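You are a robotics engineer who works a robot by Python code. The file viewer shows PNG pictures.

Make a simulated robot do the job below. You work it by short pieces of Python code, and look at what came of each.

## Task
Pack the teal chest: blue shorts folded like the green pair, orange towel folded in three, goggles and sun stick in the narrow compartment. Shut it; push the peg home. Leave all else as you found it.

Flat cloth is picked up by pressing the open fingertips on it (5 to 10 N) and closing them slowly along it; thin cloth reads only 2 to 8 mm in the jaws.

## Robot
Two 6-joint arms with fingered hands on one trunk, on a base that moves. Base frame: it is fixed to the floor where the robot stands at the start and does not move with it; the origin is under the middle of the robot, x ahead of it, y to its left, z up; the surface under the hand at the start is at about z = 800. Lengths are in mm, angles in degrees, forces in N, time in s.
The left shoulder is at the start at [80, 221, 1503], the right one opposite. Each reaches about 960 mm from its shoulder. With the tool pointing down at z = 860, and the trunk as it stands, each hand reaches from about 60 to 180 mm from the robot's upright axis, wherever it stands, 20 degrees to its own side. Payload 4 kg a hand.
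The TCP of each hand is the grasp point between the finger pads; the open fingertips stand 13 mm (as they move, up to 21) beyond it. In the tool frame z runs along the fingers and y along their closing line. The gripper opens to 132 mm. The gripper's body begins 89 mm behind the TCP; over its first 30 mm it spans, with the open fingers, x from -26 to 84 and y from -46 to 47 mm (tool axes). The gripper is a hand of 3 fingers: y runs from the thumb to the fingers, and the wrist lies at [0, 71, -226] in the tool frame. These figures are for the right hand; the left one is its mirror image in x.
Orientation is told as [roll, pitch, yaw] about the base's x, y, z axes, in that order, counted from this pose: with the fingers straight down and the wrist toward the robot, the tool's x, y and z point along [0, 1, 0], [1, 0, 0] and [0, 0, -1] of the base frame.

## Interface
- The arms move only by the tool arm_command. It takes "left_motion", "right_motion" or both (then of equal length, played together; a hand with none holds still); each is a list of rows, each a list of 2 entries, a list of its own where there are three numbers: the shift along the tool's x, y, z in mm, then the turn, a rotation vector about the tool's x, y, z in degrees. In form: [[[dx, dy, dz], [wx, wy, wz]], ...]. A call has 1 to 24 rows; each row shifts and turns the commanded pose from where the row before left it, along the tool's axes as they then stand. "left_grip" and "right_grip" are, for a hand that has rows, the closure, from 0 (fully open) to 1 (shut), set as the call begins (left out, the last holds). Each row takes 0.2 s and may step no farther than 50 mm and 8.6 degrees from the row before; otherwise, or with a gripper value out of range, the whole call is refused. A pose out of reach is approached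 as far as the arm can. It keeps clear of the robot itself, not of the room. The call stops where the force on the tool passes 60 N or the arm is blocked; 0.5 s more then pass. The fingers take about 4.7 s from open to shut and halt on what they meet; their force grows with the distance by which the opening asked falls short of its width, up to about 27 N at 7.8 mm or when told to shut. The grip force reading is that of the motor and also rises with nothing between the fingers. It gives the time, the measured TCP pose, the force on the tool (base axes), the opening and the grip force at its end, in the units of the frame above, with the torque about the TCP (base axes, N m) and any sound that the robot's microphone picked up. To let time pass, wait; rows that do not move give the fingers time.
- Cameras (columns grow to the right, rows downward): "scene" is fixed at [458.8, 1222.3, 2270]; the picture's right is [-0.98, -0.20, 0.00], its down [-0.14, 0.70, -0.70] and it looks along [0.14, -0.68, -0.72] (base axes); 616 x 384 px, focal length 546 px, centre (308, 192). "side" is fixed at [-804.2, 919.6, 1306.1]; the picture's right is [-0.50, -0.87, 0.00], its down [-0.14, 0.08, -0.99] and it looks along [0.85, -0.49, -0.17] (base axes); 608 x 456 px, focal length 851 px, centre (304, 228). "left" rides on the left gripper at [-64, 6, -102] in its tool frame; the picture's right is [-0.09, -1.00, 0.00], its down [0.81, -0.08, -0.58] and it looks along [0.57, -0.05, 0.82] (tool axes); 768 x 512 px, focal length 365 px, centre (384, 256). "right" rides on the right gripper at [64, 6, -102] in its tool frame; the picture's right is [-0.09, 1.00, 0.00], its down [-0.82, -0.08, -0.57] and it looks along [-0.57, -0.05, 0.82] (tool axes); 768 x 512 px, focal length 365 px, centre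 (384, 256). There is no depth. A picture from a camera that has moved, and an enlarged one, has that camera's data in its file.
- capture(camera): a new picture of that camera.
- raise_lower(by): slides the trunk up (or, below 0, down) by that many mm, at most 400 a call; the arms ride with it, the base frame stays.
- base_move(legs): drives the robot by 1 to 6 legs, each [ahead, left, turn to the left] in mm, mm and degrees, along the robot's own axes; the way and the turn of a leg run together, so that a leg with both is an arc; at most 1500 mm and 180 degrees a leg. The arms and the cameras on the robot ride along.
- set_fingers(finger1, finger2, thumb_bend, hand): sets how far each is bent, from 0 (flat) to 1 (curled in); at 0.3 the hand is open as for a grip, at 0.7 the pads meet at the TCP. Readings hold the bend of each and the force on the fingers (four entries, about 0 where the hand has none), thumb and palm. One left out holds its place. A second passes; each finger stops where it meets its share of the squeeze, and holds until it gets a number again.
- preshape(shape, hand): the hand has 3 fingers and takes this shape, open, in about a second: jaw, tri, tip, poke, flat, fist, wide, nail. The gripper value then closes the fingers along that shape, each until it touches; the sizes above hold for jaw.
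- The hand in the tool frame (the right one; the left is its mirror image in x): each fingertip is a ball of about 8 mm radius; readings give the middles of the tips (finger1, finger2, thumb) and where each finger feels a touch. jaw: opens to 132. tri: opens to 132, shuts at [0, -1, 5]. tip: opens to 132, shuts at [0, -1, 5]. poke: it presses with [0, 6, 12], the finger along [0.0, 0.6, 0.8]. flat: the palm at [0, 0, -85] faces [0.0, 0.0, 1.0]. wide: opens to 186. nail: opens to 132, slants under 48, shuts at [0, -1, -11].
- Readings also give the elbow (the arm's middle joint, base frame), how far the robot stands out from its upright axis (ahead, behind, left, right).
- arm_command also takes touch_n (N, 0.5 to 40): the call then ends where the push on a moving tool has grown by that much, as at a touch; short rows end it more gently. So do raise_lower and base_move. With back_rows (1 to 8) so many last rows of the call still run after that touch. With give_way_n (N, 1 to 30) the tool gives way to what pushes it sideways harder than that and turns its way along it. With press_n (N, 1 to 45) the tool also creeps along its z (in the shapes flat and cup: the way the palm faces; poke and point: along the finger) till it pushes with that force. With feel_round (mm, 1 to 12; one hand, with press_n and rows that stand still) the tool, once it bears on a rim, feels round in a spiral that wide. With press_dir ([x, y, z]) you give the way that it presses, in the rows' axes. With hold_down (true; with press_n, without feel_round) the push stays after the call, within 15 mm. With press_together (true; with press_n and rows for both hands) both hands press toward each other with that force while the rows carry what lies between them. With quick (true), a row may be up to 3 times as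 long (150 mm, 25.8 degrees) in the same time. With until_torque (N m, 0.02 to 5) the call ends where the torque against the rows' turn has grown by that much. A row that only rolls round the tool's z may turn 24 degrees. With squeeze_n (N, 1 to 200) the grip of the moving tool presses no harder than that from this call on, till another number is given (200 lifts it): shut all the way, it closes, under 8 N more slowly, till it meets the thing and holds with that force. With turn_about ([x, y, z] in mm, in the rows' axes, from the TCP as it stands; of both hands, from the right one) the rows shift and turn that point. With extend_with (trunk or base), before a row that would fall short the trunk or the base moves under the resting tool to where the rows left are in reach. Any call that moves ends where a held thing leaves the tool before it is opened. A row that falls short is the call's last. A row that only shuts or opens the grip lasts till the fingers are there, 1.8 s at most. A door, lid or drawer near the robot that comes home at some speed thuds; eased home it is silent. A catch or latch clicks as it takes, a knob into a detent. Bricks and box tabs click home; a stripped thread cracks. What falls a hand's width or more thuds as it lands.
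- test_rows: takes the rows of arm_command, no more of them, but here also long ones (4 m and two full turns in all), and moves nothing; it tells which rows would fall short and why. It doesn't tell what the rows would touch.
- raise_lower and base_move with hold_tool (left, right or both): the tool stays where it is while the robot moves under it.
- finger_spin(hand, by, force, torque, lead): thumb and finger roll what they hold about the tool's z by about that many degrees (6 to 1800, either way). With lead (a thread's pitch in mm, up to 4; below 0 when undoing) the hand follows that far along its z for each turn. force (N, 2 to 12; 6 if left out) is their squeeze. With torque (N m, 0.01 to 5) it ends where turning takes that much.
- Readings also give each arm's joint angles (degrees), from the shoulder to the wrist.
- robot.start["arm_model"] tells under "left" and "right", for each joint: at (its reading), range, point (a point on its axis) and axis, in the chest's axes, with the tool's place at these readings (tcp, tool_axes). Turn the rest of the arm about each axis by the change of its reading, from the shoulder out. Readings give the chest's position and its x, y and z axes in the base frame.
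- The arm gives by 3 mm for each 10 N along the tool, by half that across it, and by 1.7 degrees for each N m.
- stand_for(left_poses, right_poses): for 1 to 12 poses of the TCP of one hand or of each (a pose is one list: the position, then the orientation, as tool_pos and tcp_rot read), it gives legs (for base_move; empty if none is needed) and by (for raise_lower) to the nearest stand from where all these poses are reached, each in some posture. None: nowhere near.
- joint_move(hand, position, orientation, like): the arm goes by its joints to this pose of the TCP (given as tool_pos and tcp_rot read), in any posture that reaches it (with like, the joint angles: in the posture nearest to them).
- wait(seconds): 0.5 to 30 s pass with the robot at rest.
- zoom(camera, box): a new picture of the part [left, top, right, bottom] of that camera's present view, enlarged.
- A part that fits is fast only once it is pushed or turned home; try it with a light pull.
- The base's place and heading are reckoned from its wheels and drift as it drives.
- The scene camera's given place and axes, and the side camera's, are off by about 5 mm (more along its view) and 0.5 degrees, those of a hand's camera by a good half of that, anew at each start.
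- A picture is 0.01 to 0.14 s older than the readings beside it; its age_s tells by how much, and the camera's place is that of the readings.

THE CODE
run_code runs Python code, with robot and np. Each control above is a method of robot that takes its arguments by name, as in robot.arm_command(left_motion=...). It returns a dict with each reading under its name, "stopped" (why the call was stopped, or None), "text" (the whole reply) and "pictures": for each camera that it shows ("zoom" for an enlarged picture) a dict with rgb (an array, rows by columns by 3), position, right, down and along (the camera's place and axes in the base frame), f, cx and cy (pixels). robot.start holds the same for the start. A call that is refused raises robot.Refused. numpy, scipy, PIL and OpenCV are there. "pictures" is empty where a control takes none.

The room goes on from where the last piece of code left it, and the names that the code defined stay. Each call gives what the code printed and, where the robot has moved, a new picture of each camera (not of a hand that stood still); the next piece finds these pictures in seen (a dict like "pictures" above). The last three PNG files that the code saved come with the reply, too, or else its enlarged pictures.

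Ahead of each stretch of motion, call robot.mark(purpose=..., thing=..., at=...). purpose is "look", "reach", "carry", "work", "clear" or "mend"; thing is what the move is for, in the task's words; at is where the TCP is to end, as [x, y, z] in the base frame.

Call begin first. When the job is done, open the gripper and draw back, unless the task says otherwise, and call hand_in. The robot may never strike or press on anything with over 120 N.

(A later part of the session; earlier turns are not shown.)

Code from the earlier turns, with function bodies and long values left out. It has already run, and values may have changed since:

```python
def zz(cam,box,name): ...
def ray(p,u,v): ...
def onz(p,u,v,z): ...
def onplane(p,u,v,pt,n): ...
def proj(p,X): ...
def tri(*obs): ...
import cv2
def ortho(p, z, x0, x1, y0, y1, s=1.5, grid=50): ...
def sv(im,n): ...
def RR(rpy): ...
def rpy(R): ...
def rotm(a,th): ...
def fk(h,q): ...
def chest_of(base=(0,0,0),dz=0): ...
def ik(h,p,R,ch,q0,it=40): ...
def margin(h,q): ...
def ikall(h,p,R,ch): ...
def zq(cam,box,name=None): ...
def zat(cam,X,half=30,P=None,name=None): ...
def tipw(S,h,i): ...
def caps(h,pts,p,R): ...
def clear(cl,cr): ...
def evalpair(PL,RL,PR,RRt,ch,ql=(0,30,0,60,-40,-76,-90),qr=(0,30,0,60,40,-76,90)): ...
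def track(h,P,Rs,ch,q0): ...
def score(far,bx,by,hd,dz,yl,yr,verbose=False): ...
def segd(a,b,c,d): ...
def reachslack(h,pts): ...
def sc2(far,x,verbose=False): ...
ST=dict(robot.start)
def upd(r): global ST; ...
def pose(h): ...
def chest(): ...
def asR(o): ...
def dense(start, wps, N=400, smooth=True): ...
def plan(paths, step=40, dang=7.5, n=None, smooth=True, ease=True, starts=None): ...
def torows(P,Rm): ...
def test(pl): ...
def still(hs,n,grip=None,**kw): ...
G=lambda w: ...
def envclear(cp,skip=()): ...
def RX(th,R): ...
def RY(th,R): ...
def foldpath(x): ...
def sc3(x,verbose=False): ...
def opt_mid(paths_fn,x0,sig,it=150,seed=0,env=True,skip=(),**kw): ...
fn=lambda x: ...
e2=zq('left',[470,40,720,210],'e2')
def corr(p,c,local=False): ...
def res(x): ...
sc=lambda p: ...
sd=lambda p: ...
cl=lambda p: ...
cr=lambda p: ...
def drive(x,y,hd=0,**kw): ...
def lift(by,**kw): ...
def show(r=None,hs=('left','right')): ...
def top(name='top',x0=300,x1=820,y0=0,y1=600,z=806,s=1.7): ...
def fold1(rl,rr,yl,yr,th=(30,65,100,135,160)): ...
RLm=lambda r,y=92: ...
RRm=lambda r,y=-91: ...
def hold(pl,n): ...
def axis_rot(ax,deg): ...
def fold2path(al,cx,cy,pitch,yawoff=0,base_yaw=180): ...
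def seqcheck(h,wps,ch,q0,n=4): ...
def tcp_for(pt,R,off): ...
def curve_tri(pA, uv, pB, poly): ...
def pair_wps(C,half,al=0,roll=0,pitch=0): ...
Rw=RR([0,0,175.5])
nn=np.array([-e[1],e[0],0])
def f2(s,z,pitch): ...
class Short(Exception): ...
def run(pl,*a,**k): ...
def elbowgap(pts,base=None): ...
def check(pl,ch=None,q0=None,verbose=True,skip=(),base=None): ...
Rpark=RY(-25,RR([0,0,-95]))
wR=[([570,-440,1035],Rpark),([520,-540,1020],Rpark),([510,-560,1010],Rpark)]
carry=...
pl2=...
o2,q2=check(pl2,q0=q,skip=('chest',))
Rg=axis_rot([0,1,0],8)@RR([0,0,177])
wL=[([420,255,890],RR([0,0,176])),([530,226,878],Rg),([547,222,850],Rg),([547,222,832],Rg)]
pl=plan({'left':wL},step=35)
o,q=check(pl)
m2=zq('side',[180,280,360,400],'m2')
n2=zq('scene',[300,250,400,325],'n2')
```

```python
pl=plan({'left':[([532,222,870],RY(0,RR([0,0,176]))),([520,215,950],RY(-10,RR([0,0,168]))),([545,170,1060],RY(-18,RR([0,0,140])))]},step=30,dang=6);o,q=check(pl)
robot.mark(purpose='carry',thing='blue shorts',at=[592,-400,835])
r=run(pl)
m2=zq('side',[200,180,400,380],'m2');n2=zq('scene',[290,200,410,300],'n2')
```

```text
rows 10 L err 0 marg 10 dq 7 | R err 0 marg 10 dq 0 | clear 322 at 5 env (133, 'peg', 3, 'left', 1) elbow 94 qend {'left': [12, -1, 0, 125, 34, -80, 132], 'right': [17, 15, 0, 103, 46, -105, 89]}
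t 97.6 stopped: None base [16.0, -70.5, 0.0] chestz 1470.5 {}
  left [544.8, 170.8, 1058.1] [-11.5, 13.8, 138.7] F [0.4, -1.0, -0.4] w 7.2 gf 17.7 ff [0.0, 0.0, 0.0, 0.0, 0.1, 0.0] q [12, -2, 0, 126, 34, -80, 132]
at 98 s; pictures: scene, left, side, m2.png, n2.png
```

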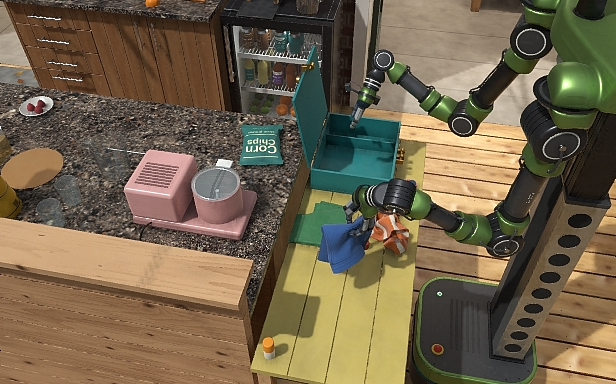

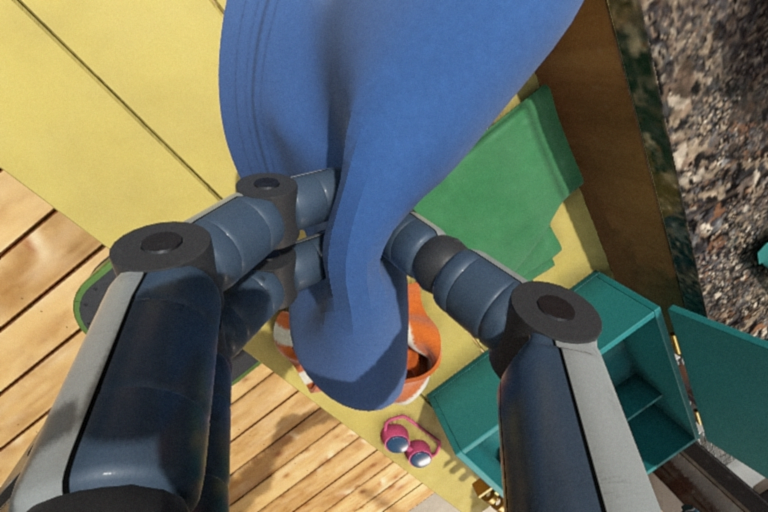

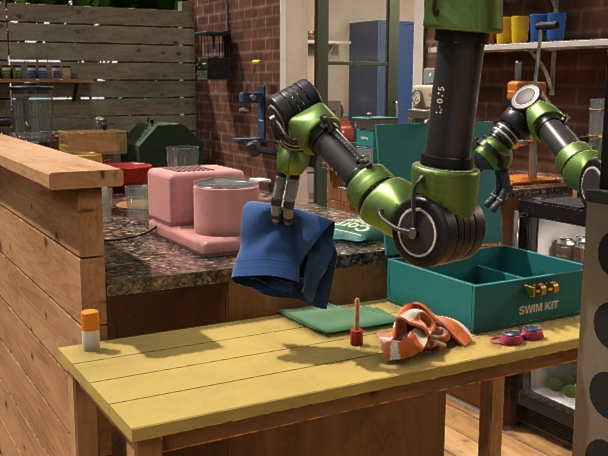

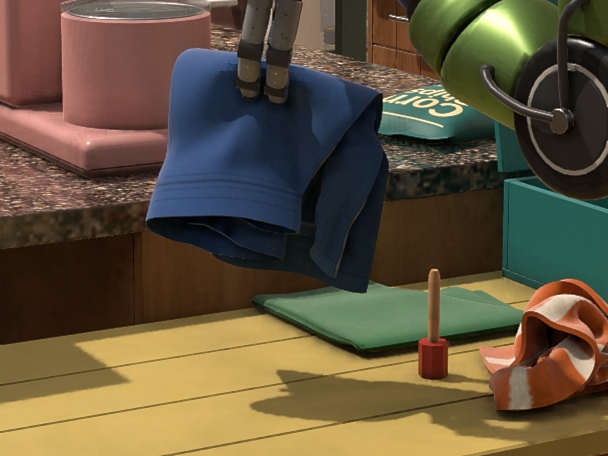

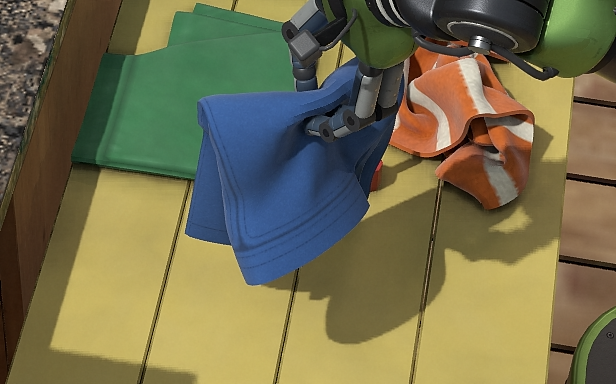

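```python
print('low corner on z',[onz(sd(m2),365,292,z).round() for z in (880,900)], tri((sd(m2),147,222),(sc(n2),250,285)))
Rc=RY(-22,RR([0,0,95]))
pl=plan({'left':[([585,110,1085],RY(-24,RR([0,0,118]))),([600,70,1085],Rc)]},step=30,dang=6);o,q=check(pl)
chN=chest_of((16,-260,0),-32)
lay=[([600,-160,1025],RY(-12,RR([0,0,88]))),([600,-240,965],RY(-5,RR([0,0,88]))),([599,-305,912],RR([0,0,88])),([599,-355,868],RR([0,0,88])),([599,-390,840],RR([0,0,88]))]
pr,Rr_=pose('right');pr=pr+[0,-190,0]
pl2=plan({'left':lay,'right':[(pr,Rr_)]*5},starts={'left':(np.array([600,-120,1085.]),Rc),'right':(pr,Rr_)},step=20);o2,q2=check(pl2,ch=chN,q0=q,skip=('chest',),base=(16,-260,0));print(o2[:,[0,1,6]].round().T)
```

```text
low corner on z [array([517.,  96., 880.]), array([454., 135., 900.])] (array([574.8, 267.9, 946.6]), [1.8, 1.8])
rows 8 L err 0 marg 17 dq 5 | R err 0 marg 10 dq 0 | clear 322 at 8 env (168, 'peg', 4, 'left', 1) elbow 131 qend {'left': [-1, 13, 0, 115, 40, -98, 105], 'right': [17, 15, 0, 103, 46, -105, 89]}
rows 19 L err 0 marg 15 dq 6 | R err 0 marg 10 dq 0 | clear 92 at 19 env (57, 'lid', 5, 'left', 13) elbow 182 qend {'left': [-29, 38, 0, 36, 41, -60, 100], 'right': [17, 15, 0, 102, 46, -105, 88]}
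[[  0.   0.   0.   0.   0.   0.   0.   0.   0.   0.   0.   0.   0.   0.   0.   0.   0.   0.   0.   0.]
 [ 17.  17.  16.  16.  15.  17.  18.  20.  22.  24.  27.  29.  32.  34.  38.  41.  42.  36.  31.  24.]
 [322. 322. 315. 304. 293. 279. 264. 247. 231. 215. 201. 187. 171. 155. 140. 128. 117. 107.  99.  92.]]
at 98 s; pictures: none, as the robot has not moved
```

```python
Rc=RY(-18,RR([0,0,97]))
pl=plan({'left':[([590,120,1100],RY(-20,RR([0,0,120]))),([612,70,1105],Rc)]},step=30,dang=6);o,q=check(pl)
assert o[:,0].max()<1 and o[1:,1].min()>4
r=run(pl)
r=drive(16,-260)
m2=zq('side',[330,160,560,340],'m2');n2=zq('scene',[290,130,420,260],'n2')
```

```text
rows 8 L err 0 marg 13 dq 4 | R err 0 marg 10 dq 0 | clear 322 at 8 env (174, 'peg', 4, 'left', 1) elbow 137 qend {'left': [-1, 18, 0, 112, 40, -102, 110], 'right': [17, 15, 0, 103, 46, -105, 89]}
t 102.7 stopped: None base [16.0, -70.5, 0.0] chestz 1470.5 {}
  left [611.3, 69.5, 1104.9] [-18.2, 2.2, 96.6] F [1.0, -0.4, -1.4] w 7.0 gf 18.1 ff [0.0, 0.1, 0.1, 0.0, 0.0, 0.1] q [-1, 17, 0, 114, 40, -102, 110]
t 105.2 stopped: None base [17.3, -263.3, 0.1] chestz 1470.5 {}
  left [610.5, -119.7, 1104.6] [-18.2, 2.3, 96.7] F [1.0, -0.5, -1.3] w 7.0 gf 18.2 ff [0.0, 0.0, 0.1, 0.0, 0.0, 0.1] q [-1, 17, 0, 114, 40, -102, 110]
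  right [605.4, -545.4, 1031.3] [18.0, 1.2, -94.4] F [0.2, 0.1, 0.1] w 45.2 gf 0.0 ff [0.1, 0.1, 0.1, 0.1, 0.1, 0.0] q [17, 14, 0, 104, 46, -105, 89]
at 106 s; pictures: scene, right, left, side, m2.png, n2.png
```

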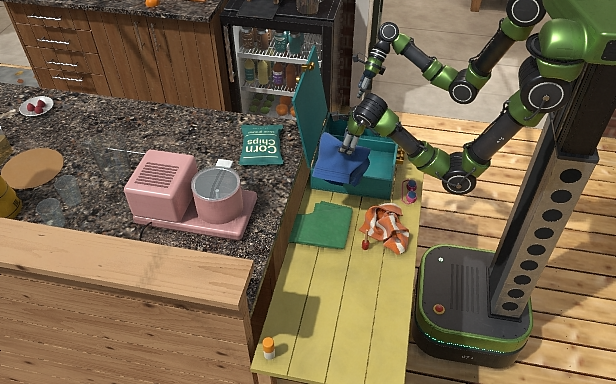

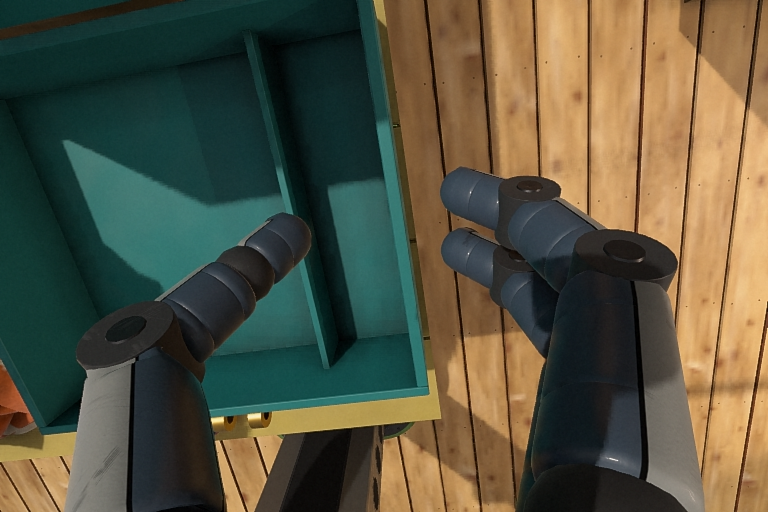

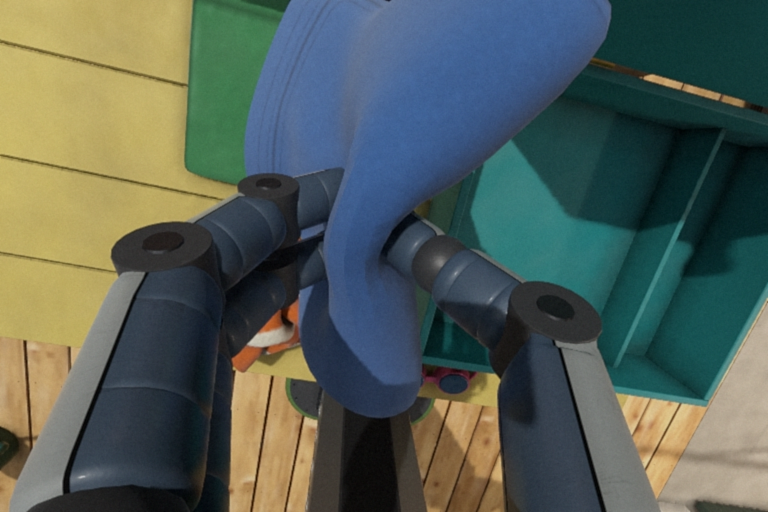

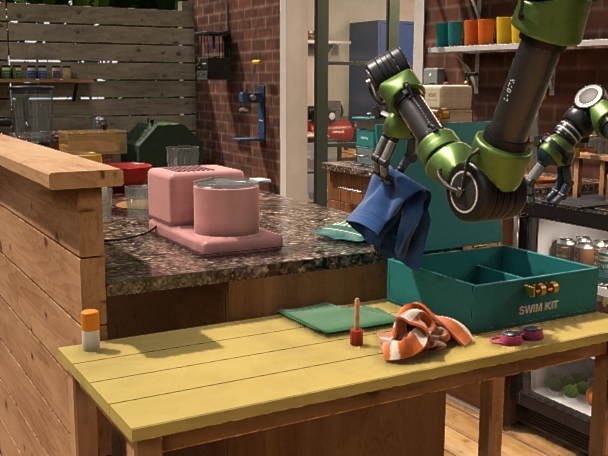

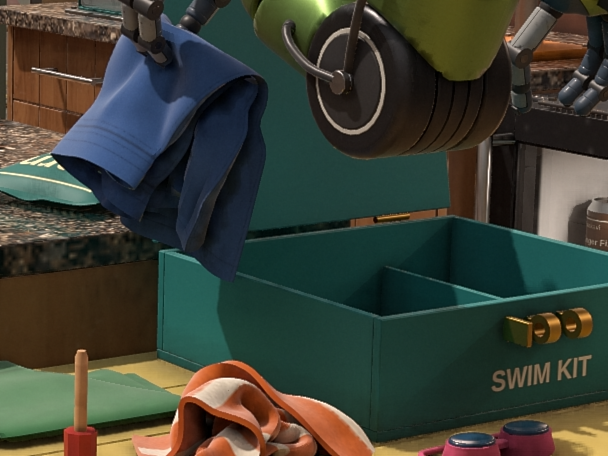

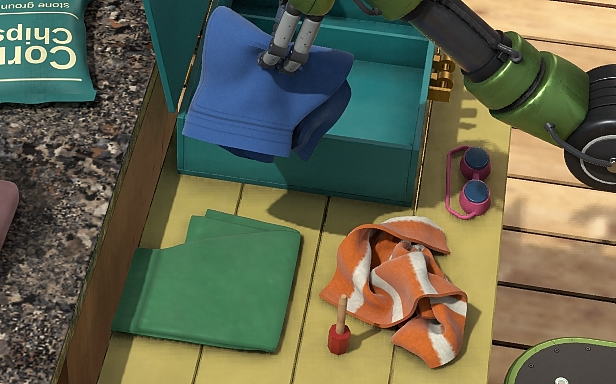

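```python
Rr=cr(seen['right']);print('fr corner',onz(Rr,429,393,901.2),'true 437,-553; fl',onz(Rr,43,436,901.2),'divider',onz(Rr,248,33,861),onz(Rr,327,368,861))
R88=RR([0,0,89])
lay=[([603,-120,1030],RY(-8,RR([0,0,92]))),([600,-175,985],RY(-3,R88)),([599,-245,952],R88),([599,-305,912],R88)]
pl=plan({'left':lay},step=20,dang=4);o,q=check(pl,skip=('chest',))
assert o[:,0].max()<1 and o[1:,1].min()>4
r=run(pl)
m2=zq('side',[350,190,580,350],'m2');n2=zq('scene',[295,110,415,220],'n2')
```

```text
fr corner [ 438.21 -551.78  901.2 ] true 437,-553; fl [ 438.92 -203.38  901.2 ] divider [ 724.18 -464.77  861.  ] [ 446.56 -460.45  861.  ]
rows 15 L err 0 marg 12 dq 4 | R err 0 marg 10 dq 0 | clear 158 at 15 env (57, 'lid', 5, 'left', 11) elbow 198 qend {'left': [-21, 25, 0, 69, 38, -81, 108], 'right': [17, 15, 0, 103, 46, -105, 89]}
t 111.9 stopped: None base [17.3, -263.2, 0.1] chestz 1470.5 {}
  left [598.9, -305.7, 911.6] [-0.3, 0.0, 89.1] F [1.6, 0.0, -1.6] w 7.0 gf 18.3 ff [0.0, 0.0, 0.1, 0.0, 0.0, 0.0] q [-21, 24, 0, 71, 38, -81, 109]
at 112 s; pictures: scene, left, side, m2.png, n2.png
```

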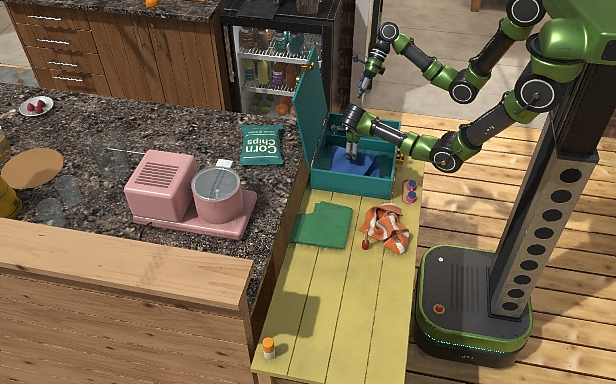

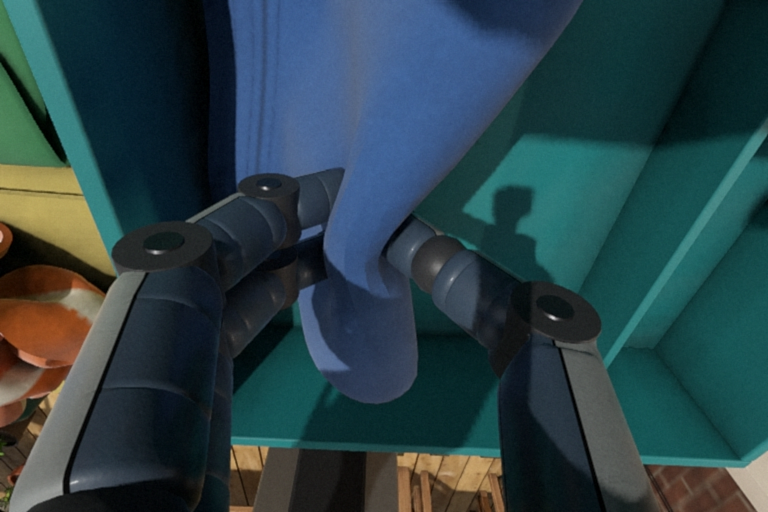

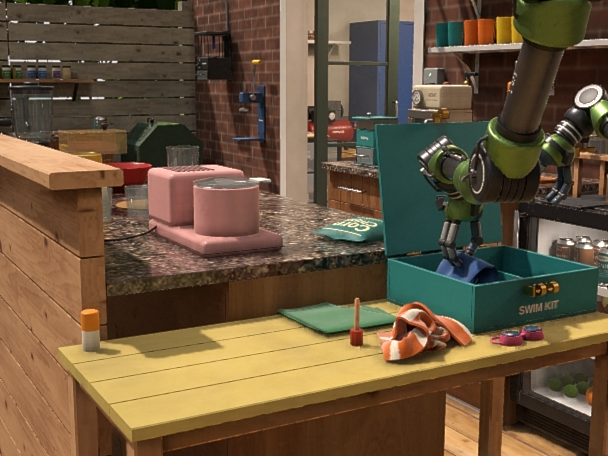

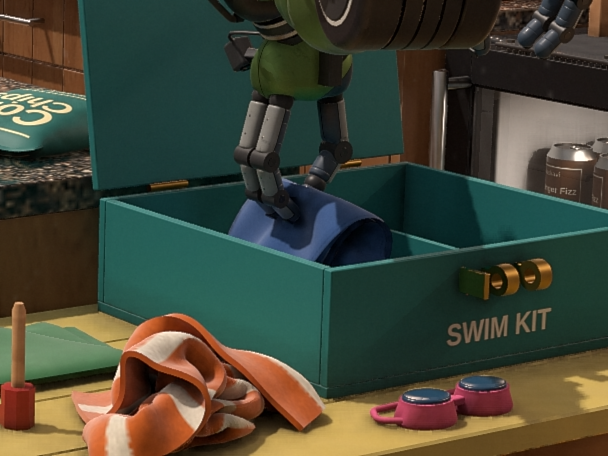

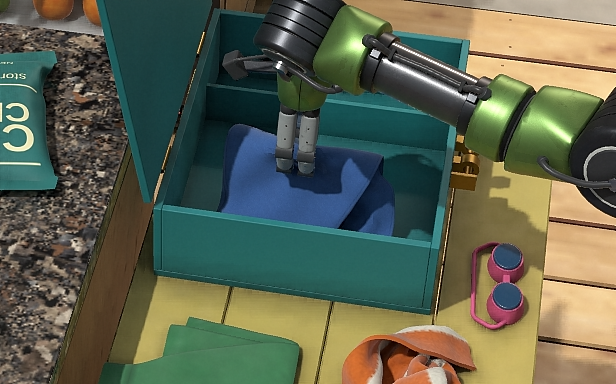

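```python
pl=plan({'left':[([599,-358,872],R88),([599,-396,836],R88)]},step=16);o,q=check(pl,skip=('chest',))
assert o[:,0].max()<1 and o[1:,1].min()>4
r=run(pl)
n2=zq('scene',[305,115,410,200],'n2');n3=robot.capture(camera='right')['pictures']['right'];sv(n3['rgb'],'n3')
```

```text
rows 8 L err 0 marg 22 dq 6 | R err 0 marg 10 dq 0 | clear 89 at 8 env (57, 'lid', 5, 'left', 2) elbow 197 qend {'left': [-29, 38, 0, 34, 42, -59, 100], 'right': [17, 15, 0, 103, 46, -105, 89]}
t 114.3 stopped: None base [17.3, -263.2, 0.1] chestz 1470.5 {}
  left [598.7, -396.4, 836.0] [0.4, -0.2, 88.8] F [1.5, 1.8, -0.6] w 7.0 gf 18.0 ff [0.1, 0.0, 0.1, 0.0, 0.1, 0.1] q [-30, 38, 0, 36, 41, -60, 101]
at 114 s; pictures: scene, left, side, n2.png, n3.png
```

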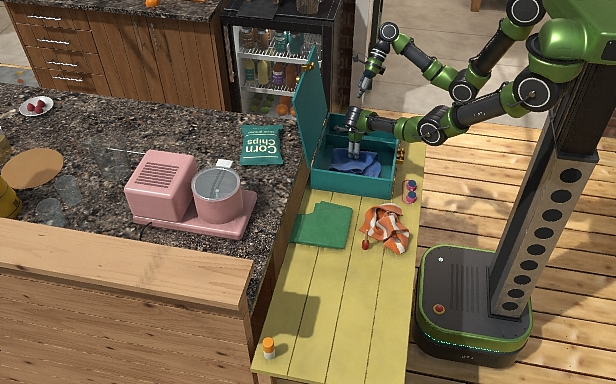

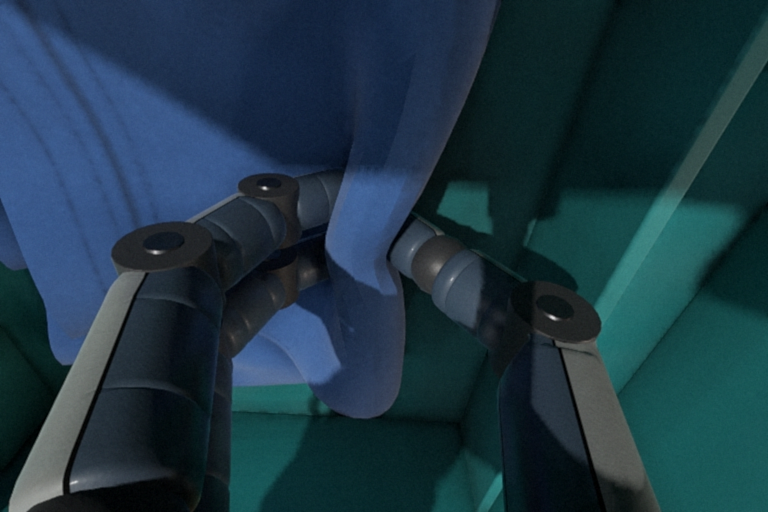

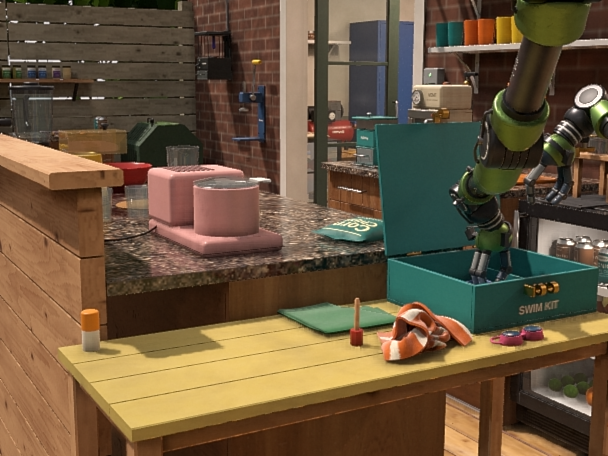

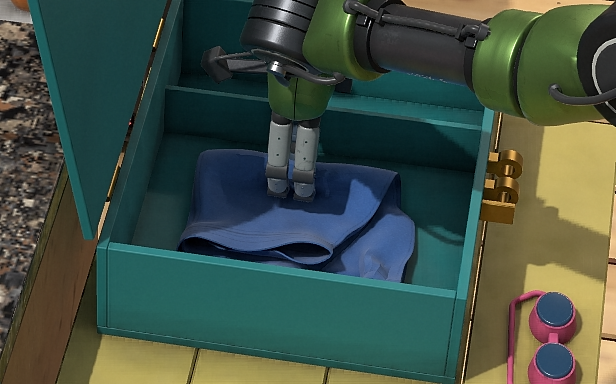

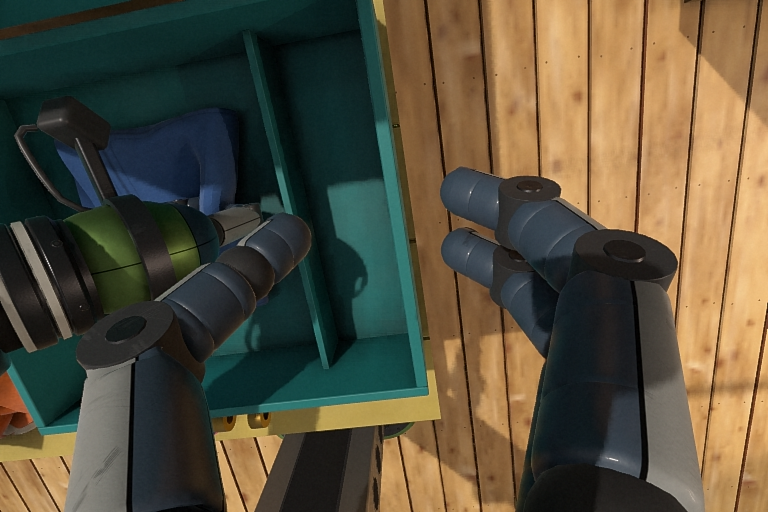

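```python
t1=zq('scene',[355,196,420,262],'t1')
t2=zq('side',[375,295,480,372],'t2')
sv(ortho(sc(t1),815,320,560,-200,100,s=3.2),'t3')
```

```text
at 114 s; pictures: t1.png, t2.png, t3.png
```

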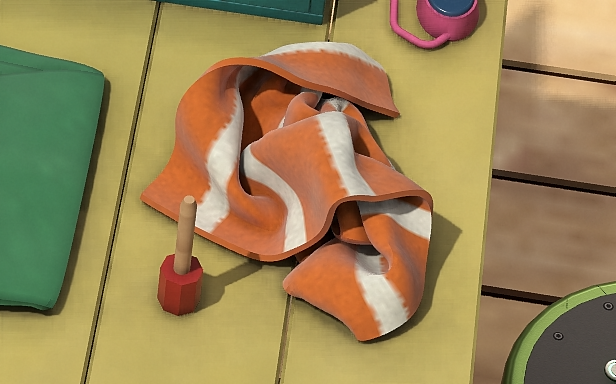

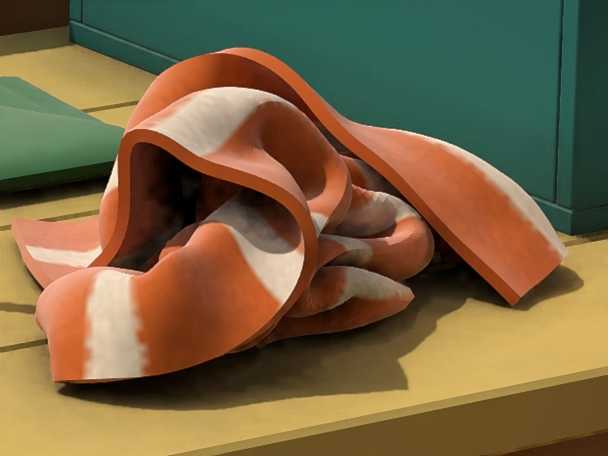

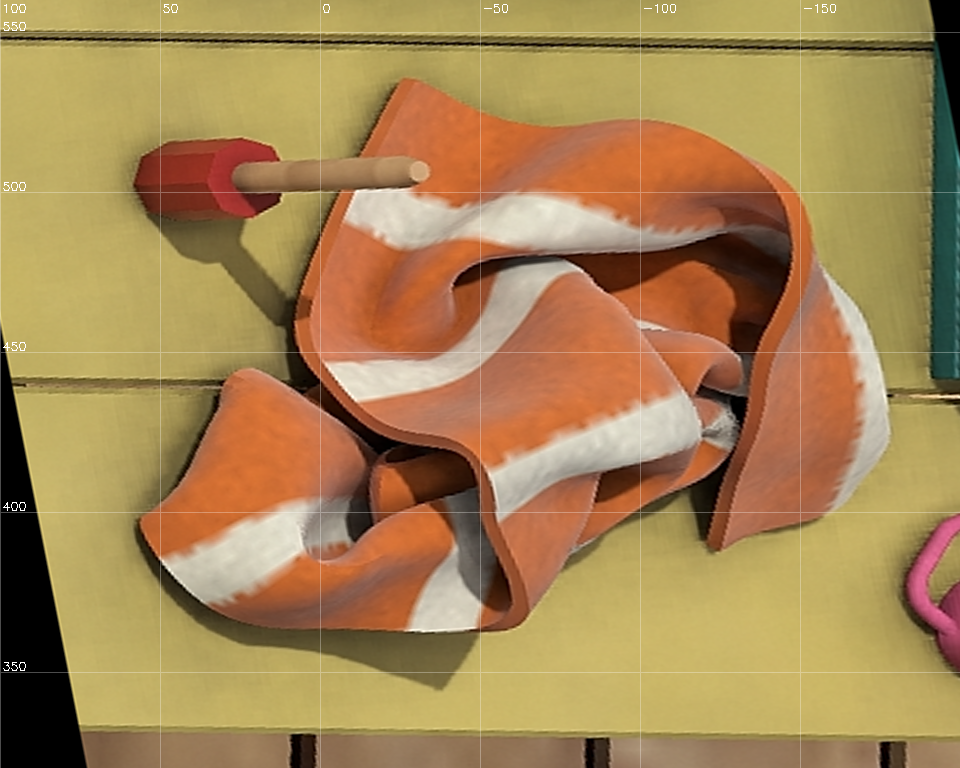

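```python
A=sc(t1);B=sd(t2)
C1=tri((A,141,200),(B,14,222));C2=tri((A,362,343),(B,54,381));C3=tri((A,399,114),(B,515,302));print(C1,C2,C3)
def trace(pa,pb):
    # monotone match of two polylines by epipolar distance
    def rs(p):
        p=np.array(p,float);s=np.r_[0,np.cumsum(np.linalg.norm(np.diff(p,axis=0),axis=1))];t=np.linspace(0,s[-1],120);return np.c_[np.interp(t,s,p[:,0]),np.interp(t,s,p[:,1])]
    a,b=rs(pa),rs(pb);ra=[ray(A,*u) for u in a];rb=[ray(B,*u) for u in b]
    D=np.array([[abs((x[0]-y[0])@np.cross(x[1],y[1]))/np.linalg.norm(np.cross(x[1],y[1])) for y in rb] for x in ra])+.3
    Cc=np.full((121,121),1e9);Cc[0,0]=0
    for i in range(120):
        for j in range(120):Cc[i+1,j+1]=D[i,j]+min(Cc[i,j],Cc[i,j+1],Cc[i+1,j])
    i=j=120;path=[]
    while i>0 and j>0:
        path.append((i-1,j-1));k=np.argmin([Cc[i-1,j-1],Cc[i-1,j],Cc[i,j-1]]);i,j=(i-1,j-1) if k==0 else((i-1,j) if k==1 else(i,j-1))
    X=np.array([tri((A,*a[i]),(B,*b[j]))[0] for i,j in path[::-1]]);X=np.r_[X[::7],X[-1:]]
    print(X.round().astype(int).tolist(),np.linalg.norm(np.diff(X,axis=0),axis=1).sum());return X
trace([(141,200),(200,235),(245,255),(275,259),(305,250),(328,228),(330,205),(345,197),(385,196),(420,190),(431,200),(431,240),(422,300),(410,320),(362,343)],[(14,222),(30,268),(60,285),(100,270),(120,230),(125,150),(140,135),(200,165),(270,190),(305,215),(308,270),(270,330),(200,365),(140,378),(54,381)])
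trace([(141,200),(165,175),(175,140),(180,100),(205,72),(240,62),(280,72),(310,87),(355,100),(399,114)],[(14,222),(100,217),(125,130),(160,72),(230,52),(280,72),(340,140),(420,210),(515,302)])
print('bump near C2',tri((A,285,285),(B,38,315),(cl(e2),525,76)))
```

```text
(array([534.9, -33.6, 807.1]), [1.3, 1.3]) (array([395.1,  49. , 805. ]), [0.6, 0.6]) (array([ 388. , -133.2,  804.4]), [0.8, 0.8])
[[535, -34, 807], [523, -32, 800], [506, -21, 802], [489, -8, 808], [471, 4, 815], [454, 4, 814], [437, 2, 822], [427, 1, 838], [424, 1, 855], [420, 0, 870], [408, -7, 868], [393, -13, 864], [381, -22, 861], [371, -29, 854], [365, -27, 840], [363, -17, 829], [363, -5, 820], [364, 11, 815], [367, 25, 813], [376, 36, 809], [389, 45, 807], [395, 49, 805]] 342.02514020727364
[[535, -34, 807], [528, -44, 809], [523, -58, 809], [521, -65, 820], [520, -68, 833], [520, -75, 844], [517, -80, 856], [510, -88, 862], [500, -93, 867], [490, -99, 867], [478, -99, 867], [468, -101, 863], [468, -113, 851], [464, -122, 840], [452, -114, 842], [440, -110, 842], [430, -115, 835], [420, -121, 827], [413, -128, 818], [406, -135, 809], [395, -138, 801], [388, -133, 804]] 276.5676424402474
bump near C2 (array([444. ,  18.8, 808.9]), [0.6, 1.0, 0.7])
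at 114 s; pictures: none, as the robot has not moved
```

```python
RC1=RR([0,0,-40]);RC2=RR([0,0,165])
prR=pose('right')
wL=[([599,-388,880],R88),([590,-340,975],RY(-8,RR([0,0,92]))),([500,-100,1010],RY(-12,RR([0,0,125]))),([385,130,990],RR([0,0,150]))]
wR=[prR,([600,-520,1030],prR[1]),([560,-300,1020],RY(-14,RR([0,0,-70]))),([503,-50,975],RY(-8,RC1))]
pl=plan({'left':wL,'right':wR});o,q=check(pl,skip=('chest',));print(o[:,[0,1,3,4,6]].round().T)
ch2=chest_of((17.3,-263.2,0),-122)
st={'left':(np.array([385,130,900.]),RR([0,0,150])),'right':(np.array([503,-50,885.]),RY(-8,RC1))}
pl2=plan({'left':[st['left']]*2+[([402,40,870],RC2),([404,26,818],RC2)],'right':[([501,-36,818],RC1),([525,-80,885],RC1),([525,-80,885],RC1),([525,-80,885],RC1)]},starts=st,step=20);o2,q2=check(pl2,ch=ch2,q0=q);print(o2[:,[0,1,3,4,6]].round().T)
```

```text
rows 18 L err 0 marg 15 dq 13 | R err 0 marg 9 dq 7 | clear 82 at 2 env (57, 'lid', 5, 'left', 1) elbow 81 qend {'left': [43, -8, 0, 125, 39, -100, 120], 'right': [-42, 33, 0, 68, 35, -99, 87]}
[[  0.   0.   0.   0.   0.   0.   0.   0.   0.   0.   0.   0.   0.   0.   0.   0.   0.   0.   0.]
 [ 21.  33.  45.  40.  36.  34.  34.  33.  33.  31.  26.  22.  20.  19.  19.  19.  18.  16.  15.]
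 [  0.   0.   0.   0.   0.   0.   0.   0.   0.   0.   0.   0.   0.   0.   0.   0.   0.   0.   0.]
 [ 10.  10.  10.  11.  11.  11.  10.   9.   9.   9.  10.  10.  10.  10.  11.  11.  13.  14.  16.]
 [ 88.  82.  82.  86.  90.  93.  98. 102. 105. 107. 110. 112. 113. 114. 114. 114. 113. 113. 112.]]
rows 16 L err 0 marg 15 dq 6 | R err 0 marg 11 dq 7 | clear 72 at 14 env (14, 'peg', 5, 'right', 4) elbow 40 qend {'left': [20, -20, 0, 121, 23, -68, 143], 'right': [-37, 37, 0, 60, 40, -104, 85]}
[[  0.   0.   0.   0.   0.   0.   0.   0.   0.   0.   0.   0.   0.   0.   0.   0.   0.]
 [ 15.  15.  15.  15.  15.  15.  15.  15.  15.  18.  19.  19.  19.  19.  21.  24.  26.]
 [  0.   0.   0.   0.   0.   0.   0.   0.   0.   0.   0.   0.   0.   0.   0.   0.   0.]
 [ 15.  19.  22.  24.  25.  23.  18.  13.  11.  11.  11.  11.  11.  11.  11.  11.  11.]
 [112. 111. 113. 118. 119. 125. 135. 149. 157. 148. 126. 102.  83.  75.  72.  74.  78.]]
at 114 s; pictures: none, as the robot has not moved
```

```python
robot.mark(purpose='clear',thing='blue shorts',at=[590,-340,975])
r=run(hold(plan({'left':[([599,-391,842],R88)]},n=3),4),grip={'left':G(40)},squeeze_n=200)
pl=plan({'left':wL,'right':wR});o,q=check(pl,skip=('chest',))
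k=5
r=run({h:(P[:k+1],Rm[:k+1]) for h,(P,Rm) in pl.items()},quiet=True)
robot.mark(purpose='reach',thing='orange towel',at=[501,-36,818])
r=run({h:(P[k:],Rm[k:]) for h,(P,Rm) in pl.items()},grip={'right':G(40)})
r=lift(-90)
n2=zq('scene',[305,110,415,200],'n2');t4=zq('scene',[345,190,430,270],'t4')
```

```text
t 116.7 stopped: None base [17.3, -263.2, 0.1] chestz 1470.5 {}
  left [598.4, -391.2, 842.0] [-0.1, 0.3, 89.2] F [1.4, -0.3, -1.3] w 41.2 gf 0.0 ff [0.1, 0.1, 0.0, 0.0, 0.1, 0.0] q [-29, 35, 0, 42, 40, -61, 103]
rows 18 L err 0 marg 15 dq 12 | R err 0 marg 9 dq 7 | clear 80 at 2 env (57, 'lid', 5, 'left', 1) elbow 81 qend {'left': [43, -8, 0, 125, 39, -100, 120], 'right': [-42, 33, 0, 68, 35, -99, 87]}
t 122.0 stopped: None base [17.3, -263.2, 0.1] chestz 1470.5 {}
  left [385.7, 131.0, 991.0] [0.1, -0.2, 149.9] F [-0.1, -0.8, 0.6] w 41.2 gf 0.1 ff [0.0, 0.0, 0.1, 0.0, 0.0, 0.0] q [42, -8, 0, 126, 38, -100, 121]
  right [504.4, -48.7, 974.6] [5.0, -6.3, -40.3] F [-0.4, -0.5, 0.3] w 39.6 gf 0.0 ff [0.0, 0.0, 0.1, 0.0, 0.0, 0.0] q [-42, 33, 0, 69, 35, -100, 87]
t 123.6 stopped: None base [17.3, -263.2, 0.1] chestz 1380.2 {}
  left [386.1, 130.9, 901.5] [0.0, -0.2, 149.9] F [-0.1, -0.5, 0.6] w 41.2 gf 0.1 ff [0.0, 0.0, 0.0, 0.0, 0.0, 0.1] q [42, -8, 0, 126, 38, -101, 121]
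  right [504.5, -48.6, 885.0] [5.1, -6.3, -40.3] F [0.0, -0.2, 0.1] w 39.6 gf 0.0 ff [0.1, 0.0, 0.0, 0.0, 0.1, 0.2] q [-42, 33, 0, 69, 35, -100, 87]
at 124 s; pictures: scene, right, left, side, n2.png, t4.png
```

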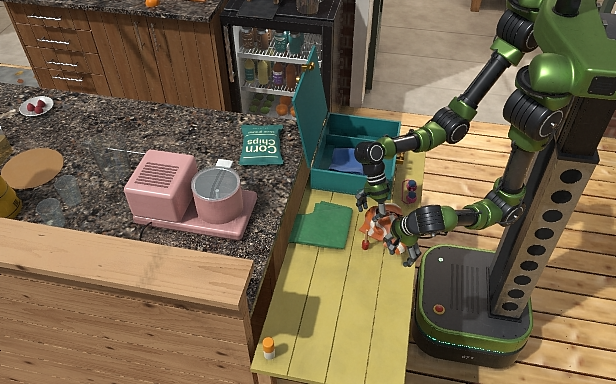

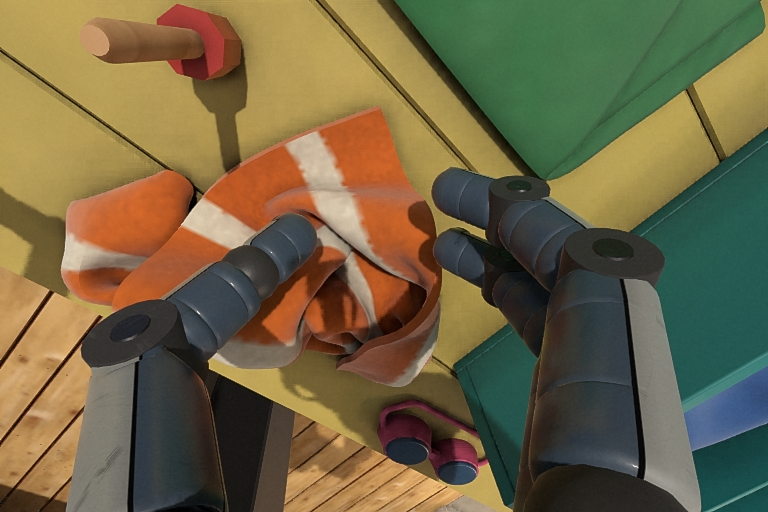

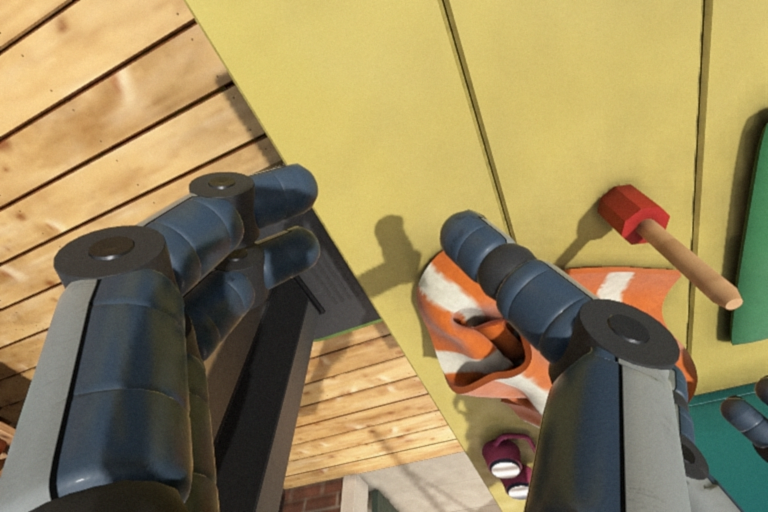

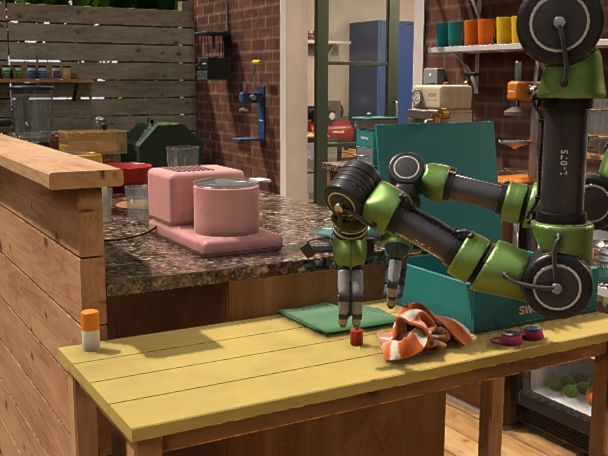

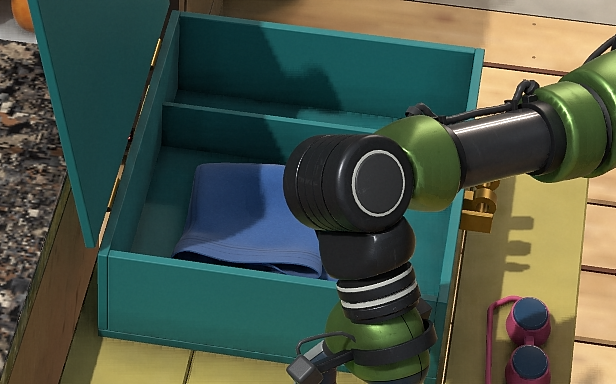

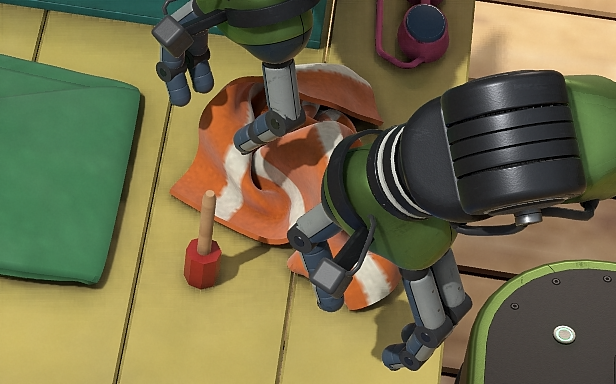

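```python
P7=dict(seen);Rr=cr(P7['right']);L=cl(P7['left'])
print('peg tip',onz(Rr,95,39,893.3),onz(L,733,303,893.3),tri((Rr,95,39),(L,733,303)))
print('C1',onz(Rr,380,109,808),onz(L,681,270,808),tri((Rr,380,109),(L,681,270)),'C2',onz(Rr,68,208,806),onz(L,443,250,806))
def marks(p,pts,name,r=8):
    im=np.ascontiguousarray(p['rgb'].copy())
    for X in pts:
        u,v=proj(p,X);d=(np.array(X)-p['position'])@p['along'];cv2.circle(im,(int(u),int(v)),int(p['f']*r/d),(0,255,255),1);cv2.circle(im,(int(u),int(v)),1,(0,255,255),-1)
    sv(im,name)
def tips_at(p,R,w=40): return [np.array(p,float)+R@np.array(t) for t in([12,w/2+8,13],[-12,w/2+8,13],[0,-w/2-8,13])]
u1=cr(zq('right',[160,70,480,290]))
marks(u1,tips_at([501,-33,820],RC1),'u1')
marks(sc(t1),tips_at([503,-35,820],RC1)+tips_at([404,26,823],RC2),'u2')
```

```text
peg tip [501.88  35.82 893.3 ] [501.38  35.25 893.3 ] (array([501.6,  35.6, 893.4]), [0.4, 0.4])
C1 [532.3  -35.17 808.  ] [533.75 -33.14 808.  ] (array([533.2, -34.6, 807.4]), [1.2, 1.2]) C2 [389.42  47.64 806.  ] [391.87  48.64 806.  ]
at 124 s; pictures: u1.png, u2.png
```

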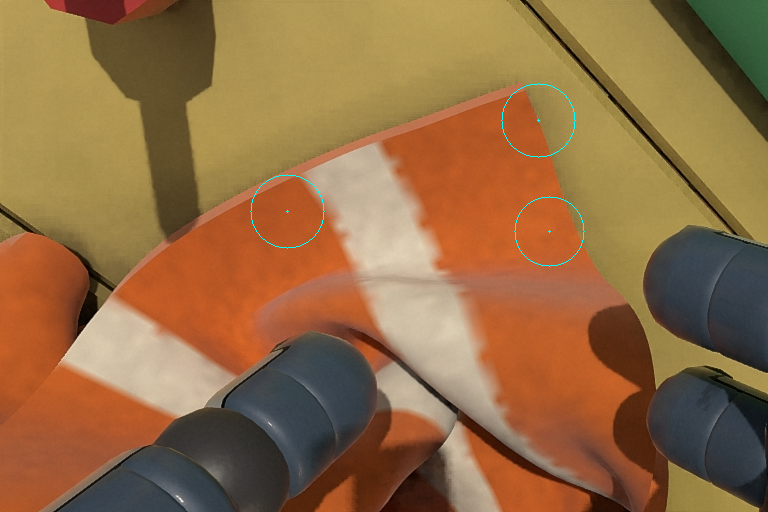

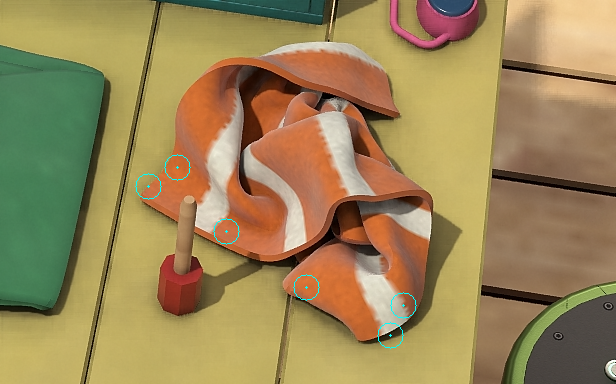

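```python
RC1=RR([0,0,-38])
pl=plan({'right':[([499,-35,858],RC1),([498,-33,828],RC1)]},step=18);o,q=check(pl)
robot.mark(purpose='reach',thing='orange towel',at=[498,-33,818])
r=run(pl)
r=still(('right',),10,press_n=7)
u1=zq('right',[160,70,560,340],'u1')
```

```text
rows 4 L err 0 marg 15 dq 0 | R err 0 marg 16 dq 10 | clear 108 at 1 env (19, 'peg', 5, 'right', 4) elbow 171 qend {'left': [42, -8, 0, 125, 38, -100, 121], 'right': [-42, 41, 0, 44, 39, -93, 79]}
t 124.8 stopped: None base [17.3, -263.2, 0.1] chestz 1380.6 {}
  right [497.6, -33.8, 827.3] [0.1, 0.1, -38.0] F [0.2, -0.1, 0.2] w 39.6 gf 0.1 ff [0.1, 0.0, 0.1, 0.0, 0.0, 0.0] q [-42, 40, 0, 46, 39, -93, 79]
t 127.1 stopped: None base [17.3, -263.2, 0.1] chestz 1380.6 {}
  right [498.0, -33.4, 816.6] [0.2, 0.0, -38.1] F [-0.5, -1.5, 7.5] w 40.2 gf 0.0 ff [0.1, 0.0, 0.1, 0.0, 0.0, 0.0] q [-42, 41, 0, 43, 39, -91, 78]
   > left_mean force : [0.14, -0.47, 0.39]
   > right_mean force : [-0.53, -0.86, 3.77]
at 127 s; pictures: scene, right, side, u1.png
```

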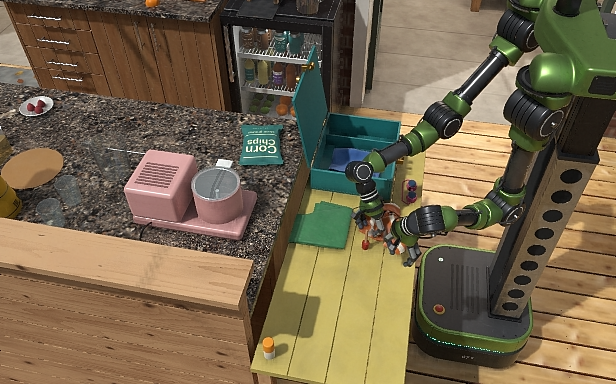

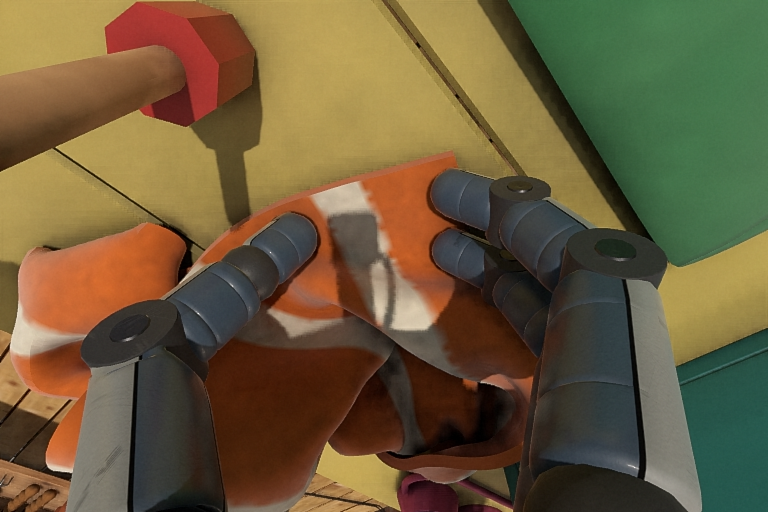

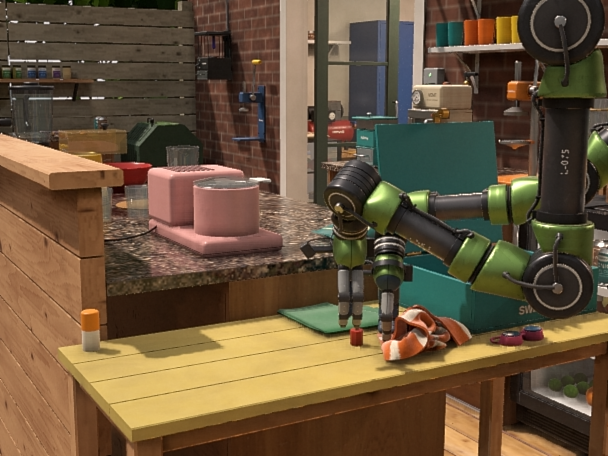

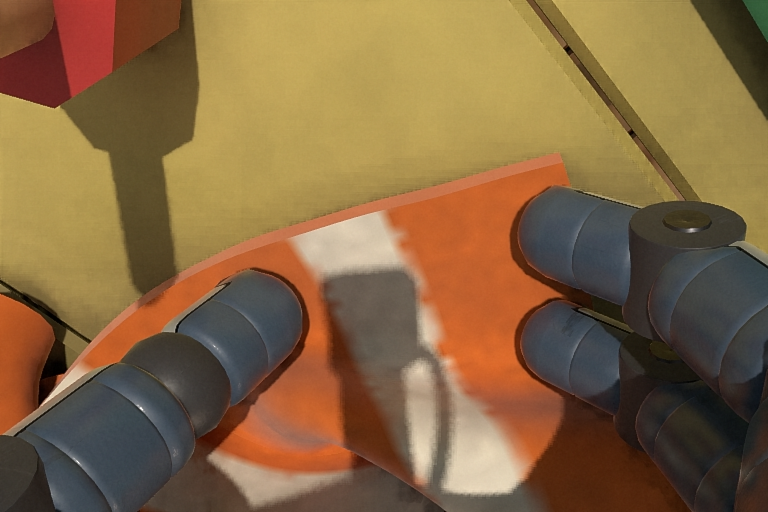

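```python
robot.mark(purpose='work',thing='orange towel',at=[498,-33,817])
r=still(('right',),8,grip={'right':1},press_n=7)
u1=zq('right',[160,70,560,340],'u1')
```

```text
t 131.1 stopped: None base [17.3, -263.2, 0.1] chestz 1380.6 {}
  right [498.8, -33.0, 816.6] [0.3, 0.0, -38.1] F [0.4, -1.8, 6.6] w 1.6 gf 26.9 ff [0.1, 0.0, 0.0, 0.0, 0.0, 0.1] q [-42, 41, 0, 43, 39, -91, 78]
   > left_mean force : [0.16, -0.45, 0.34]
   > right_mean force : [0.82, -1.34, 6.26]
at 131 s; pictures: scene, right, side, u1.png
```

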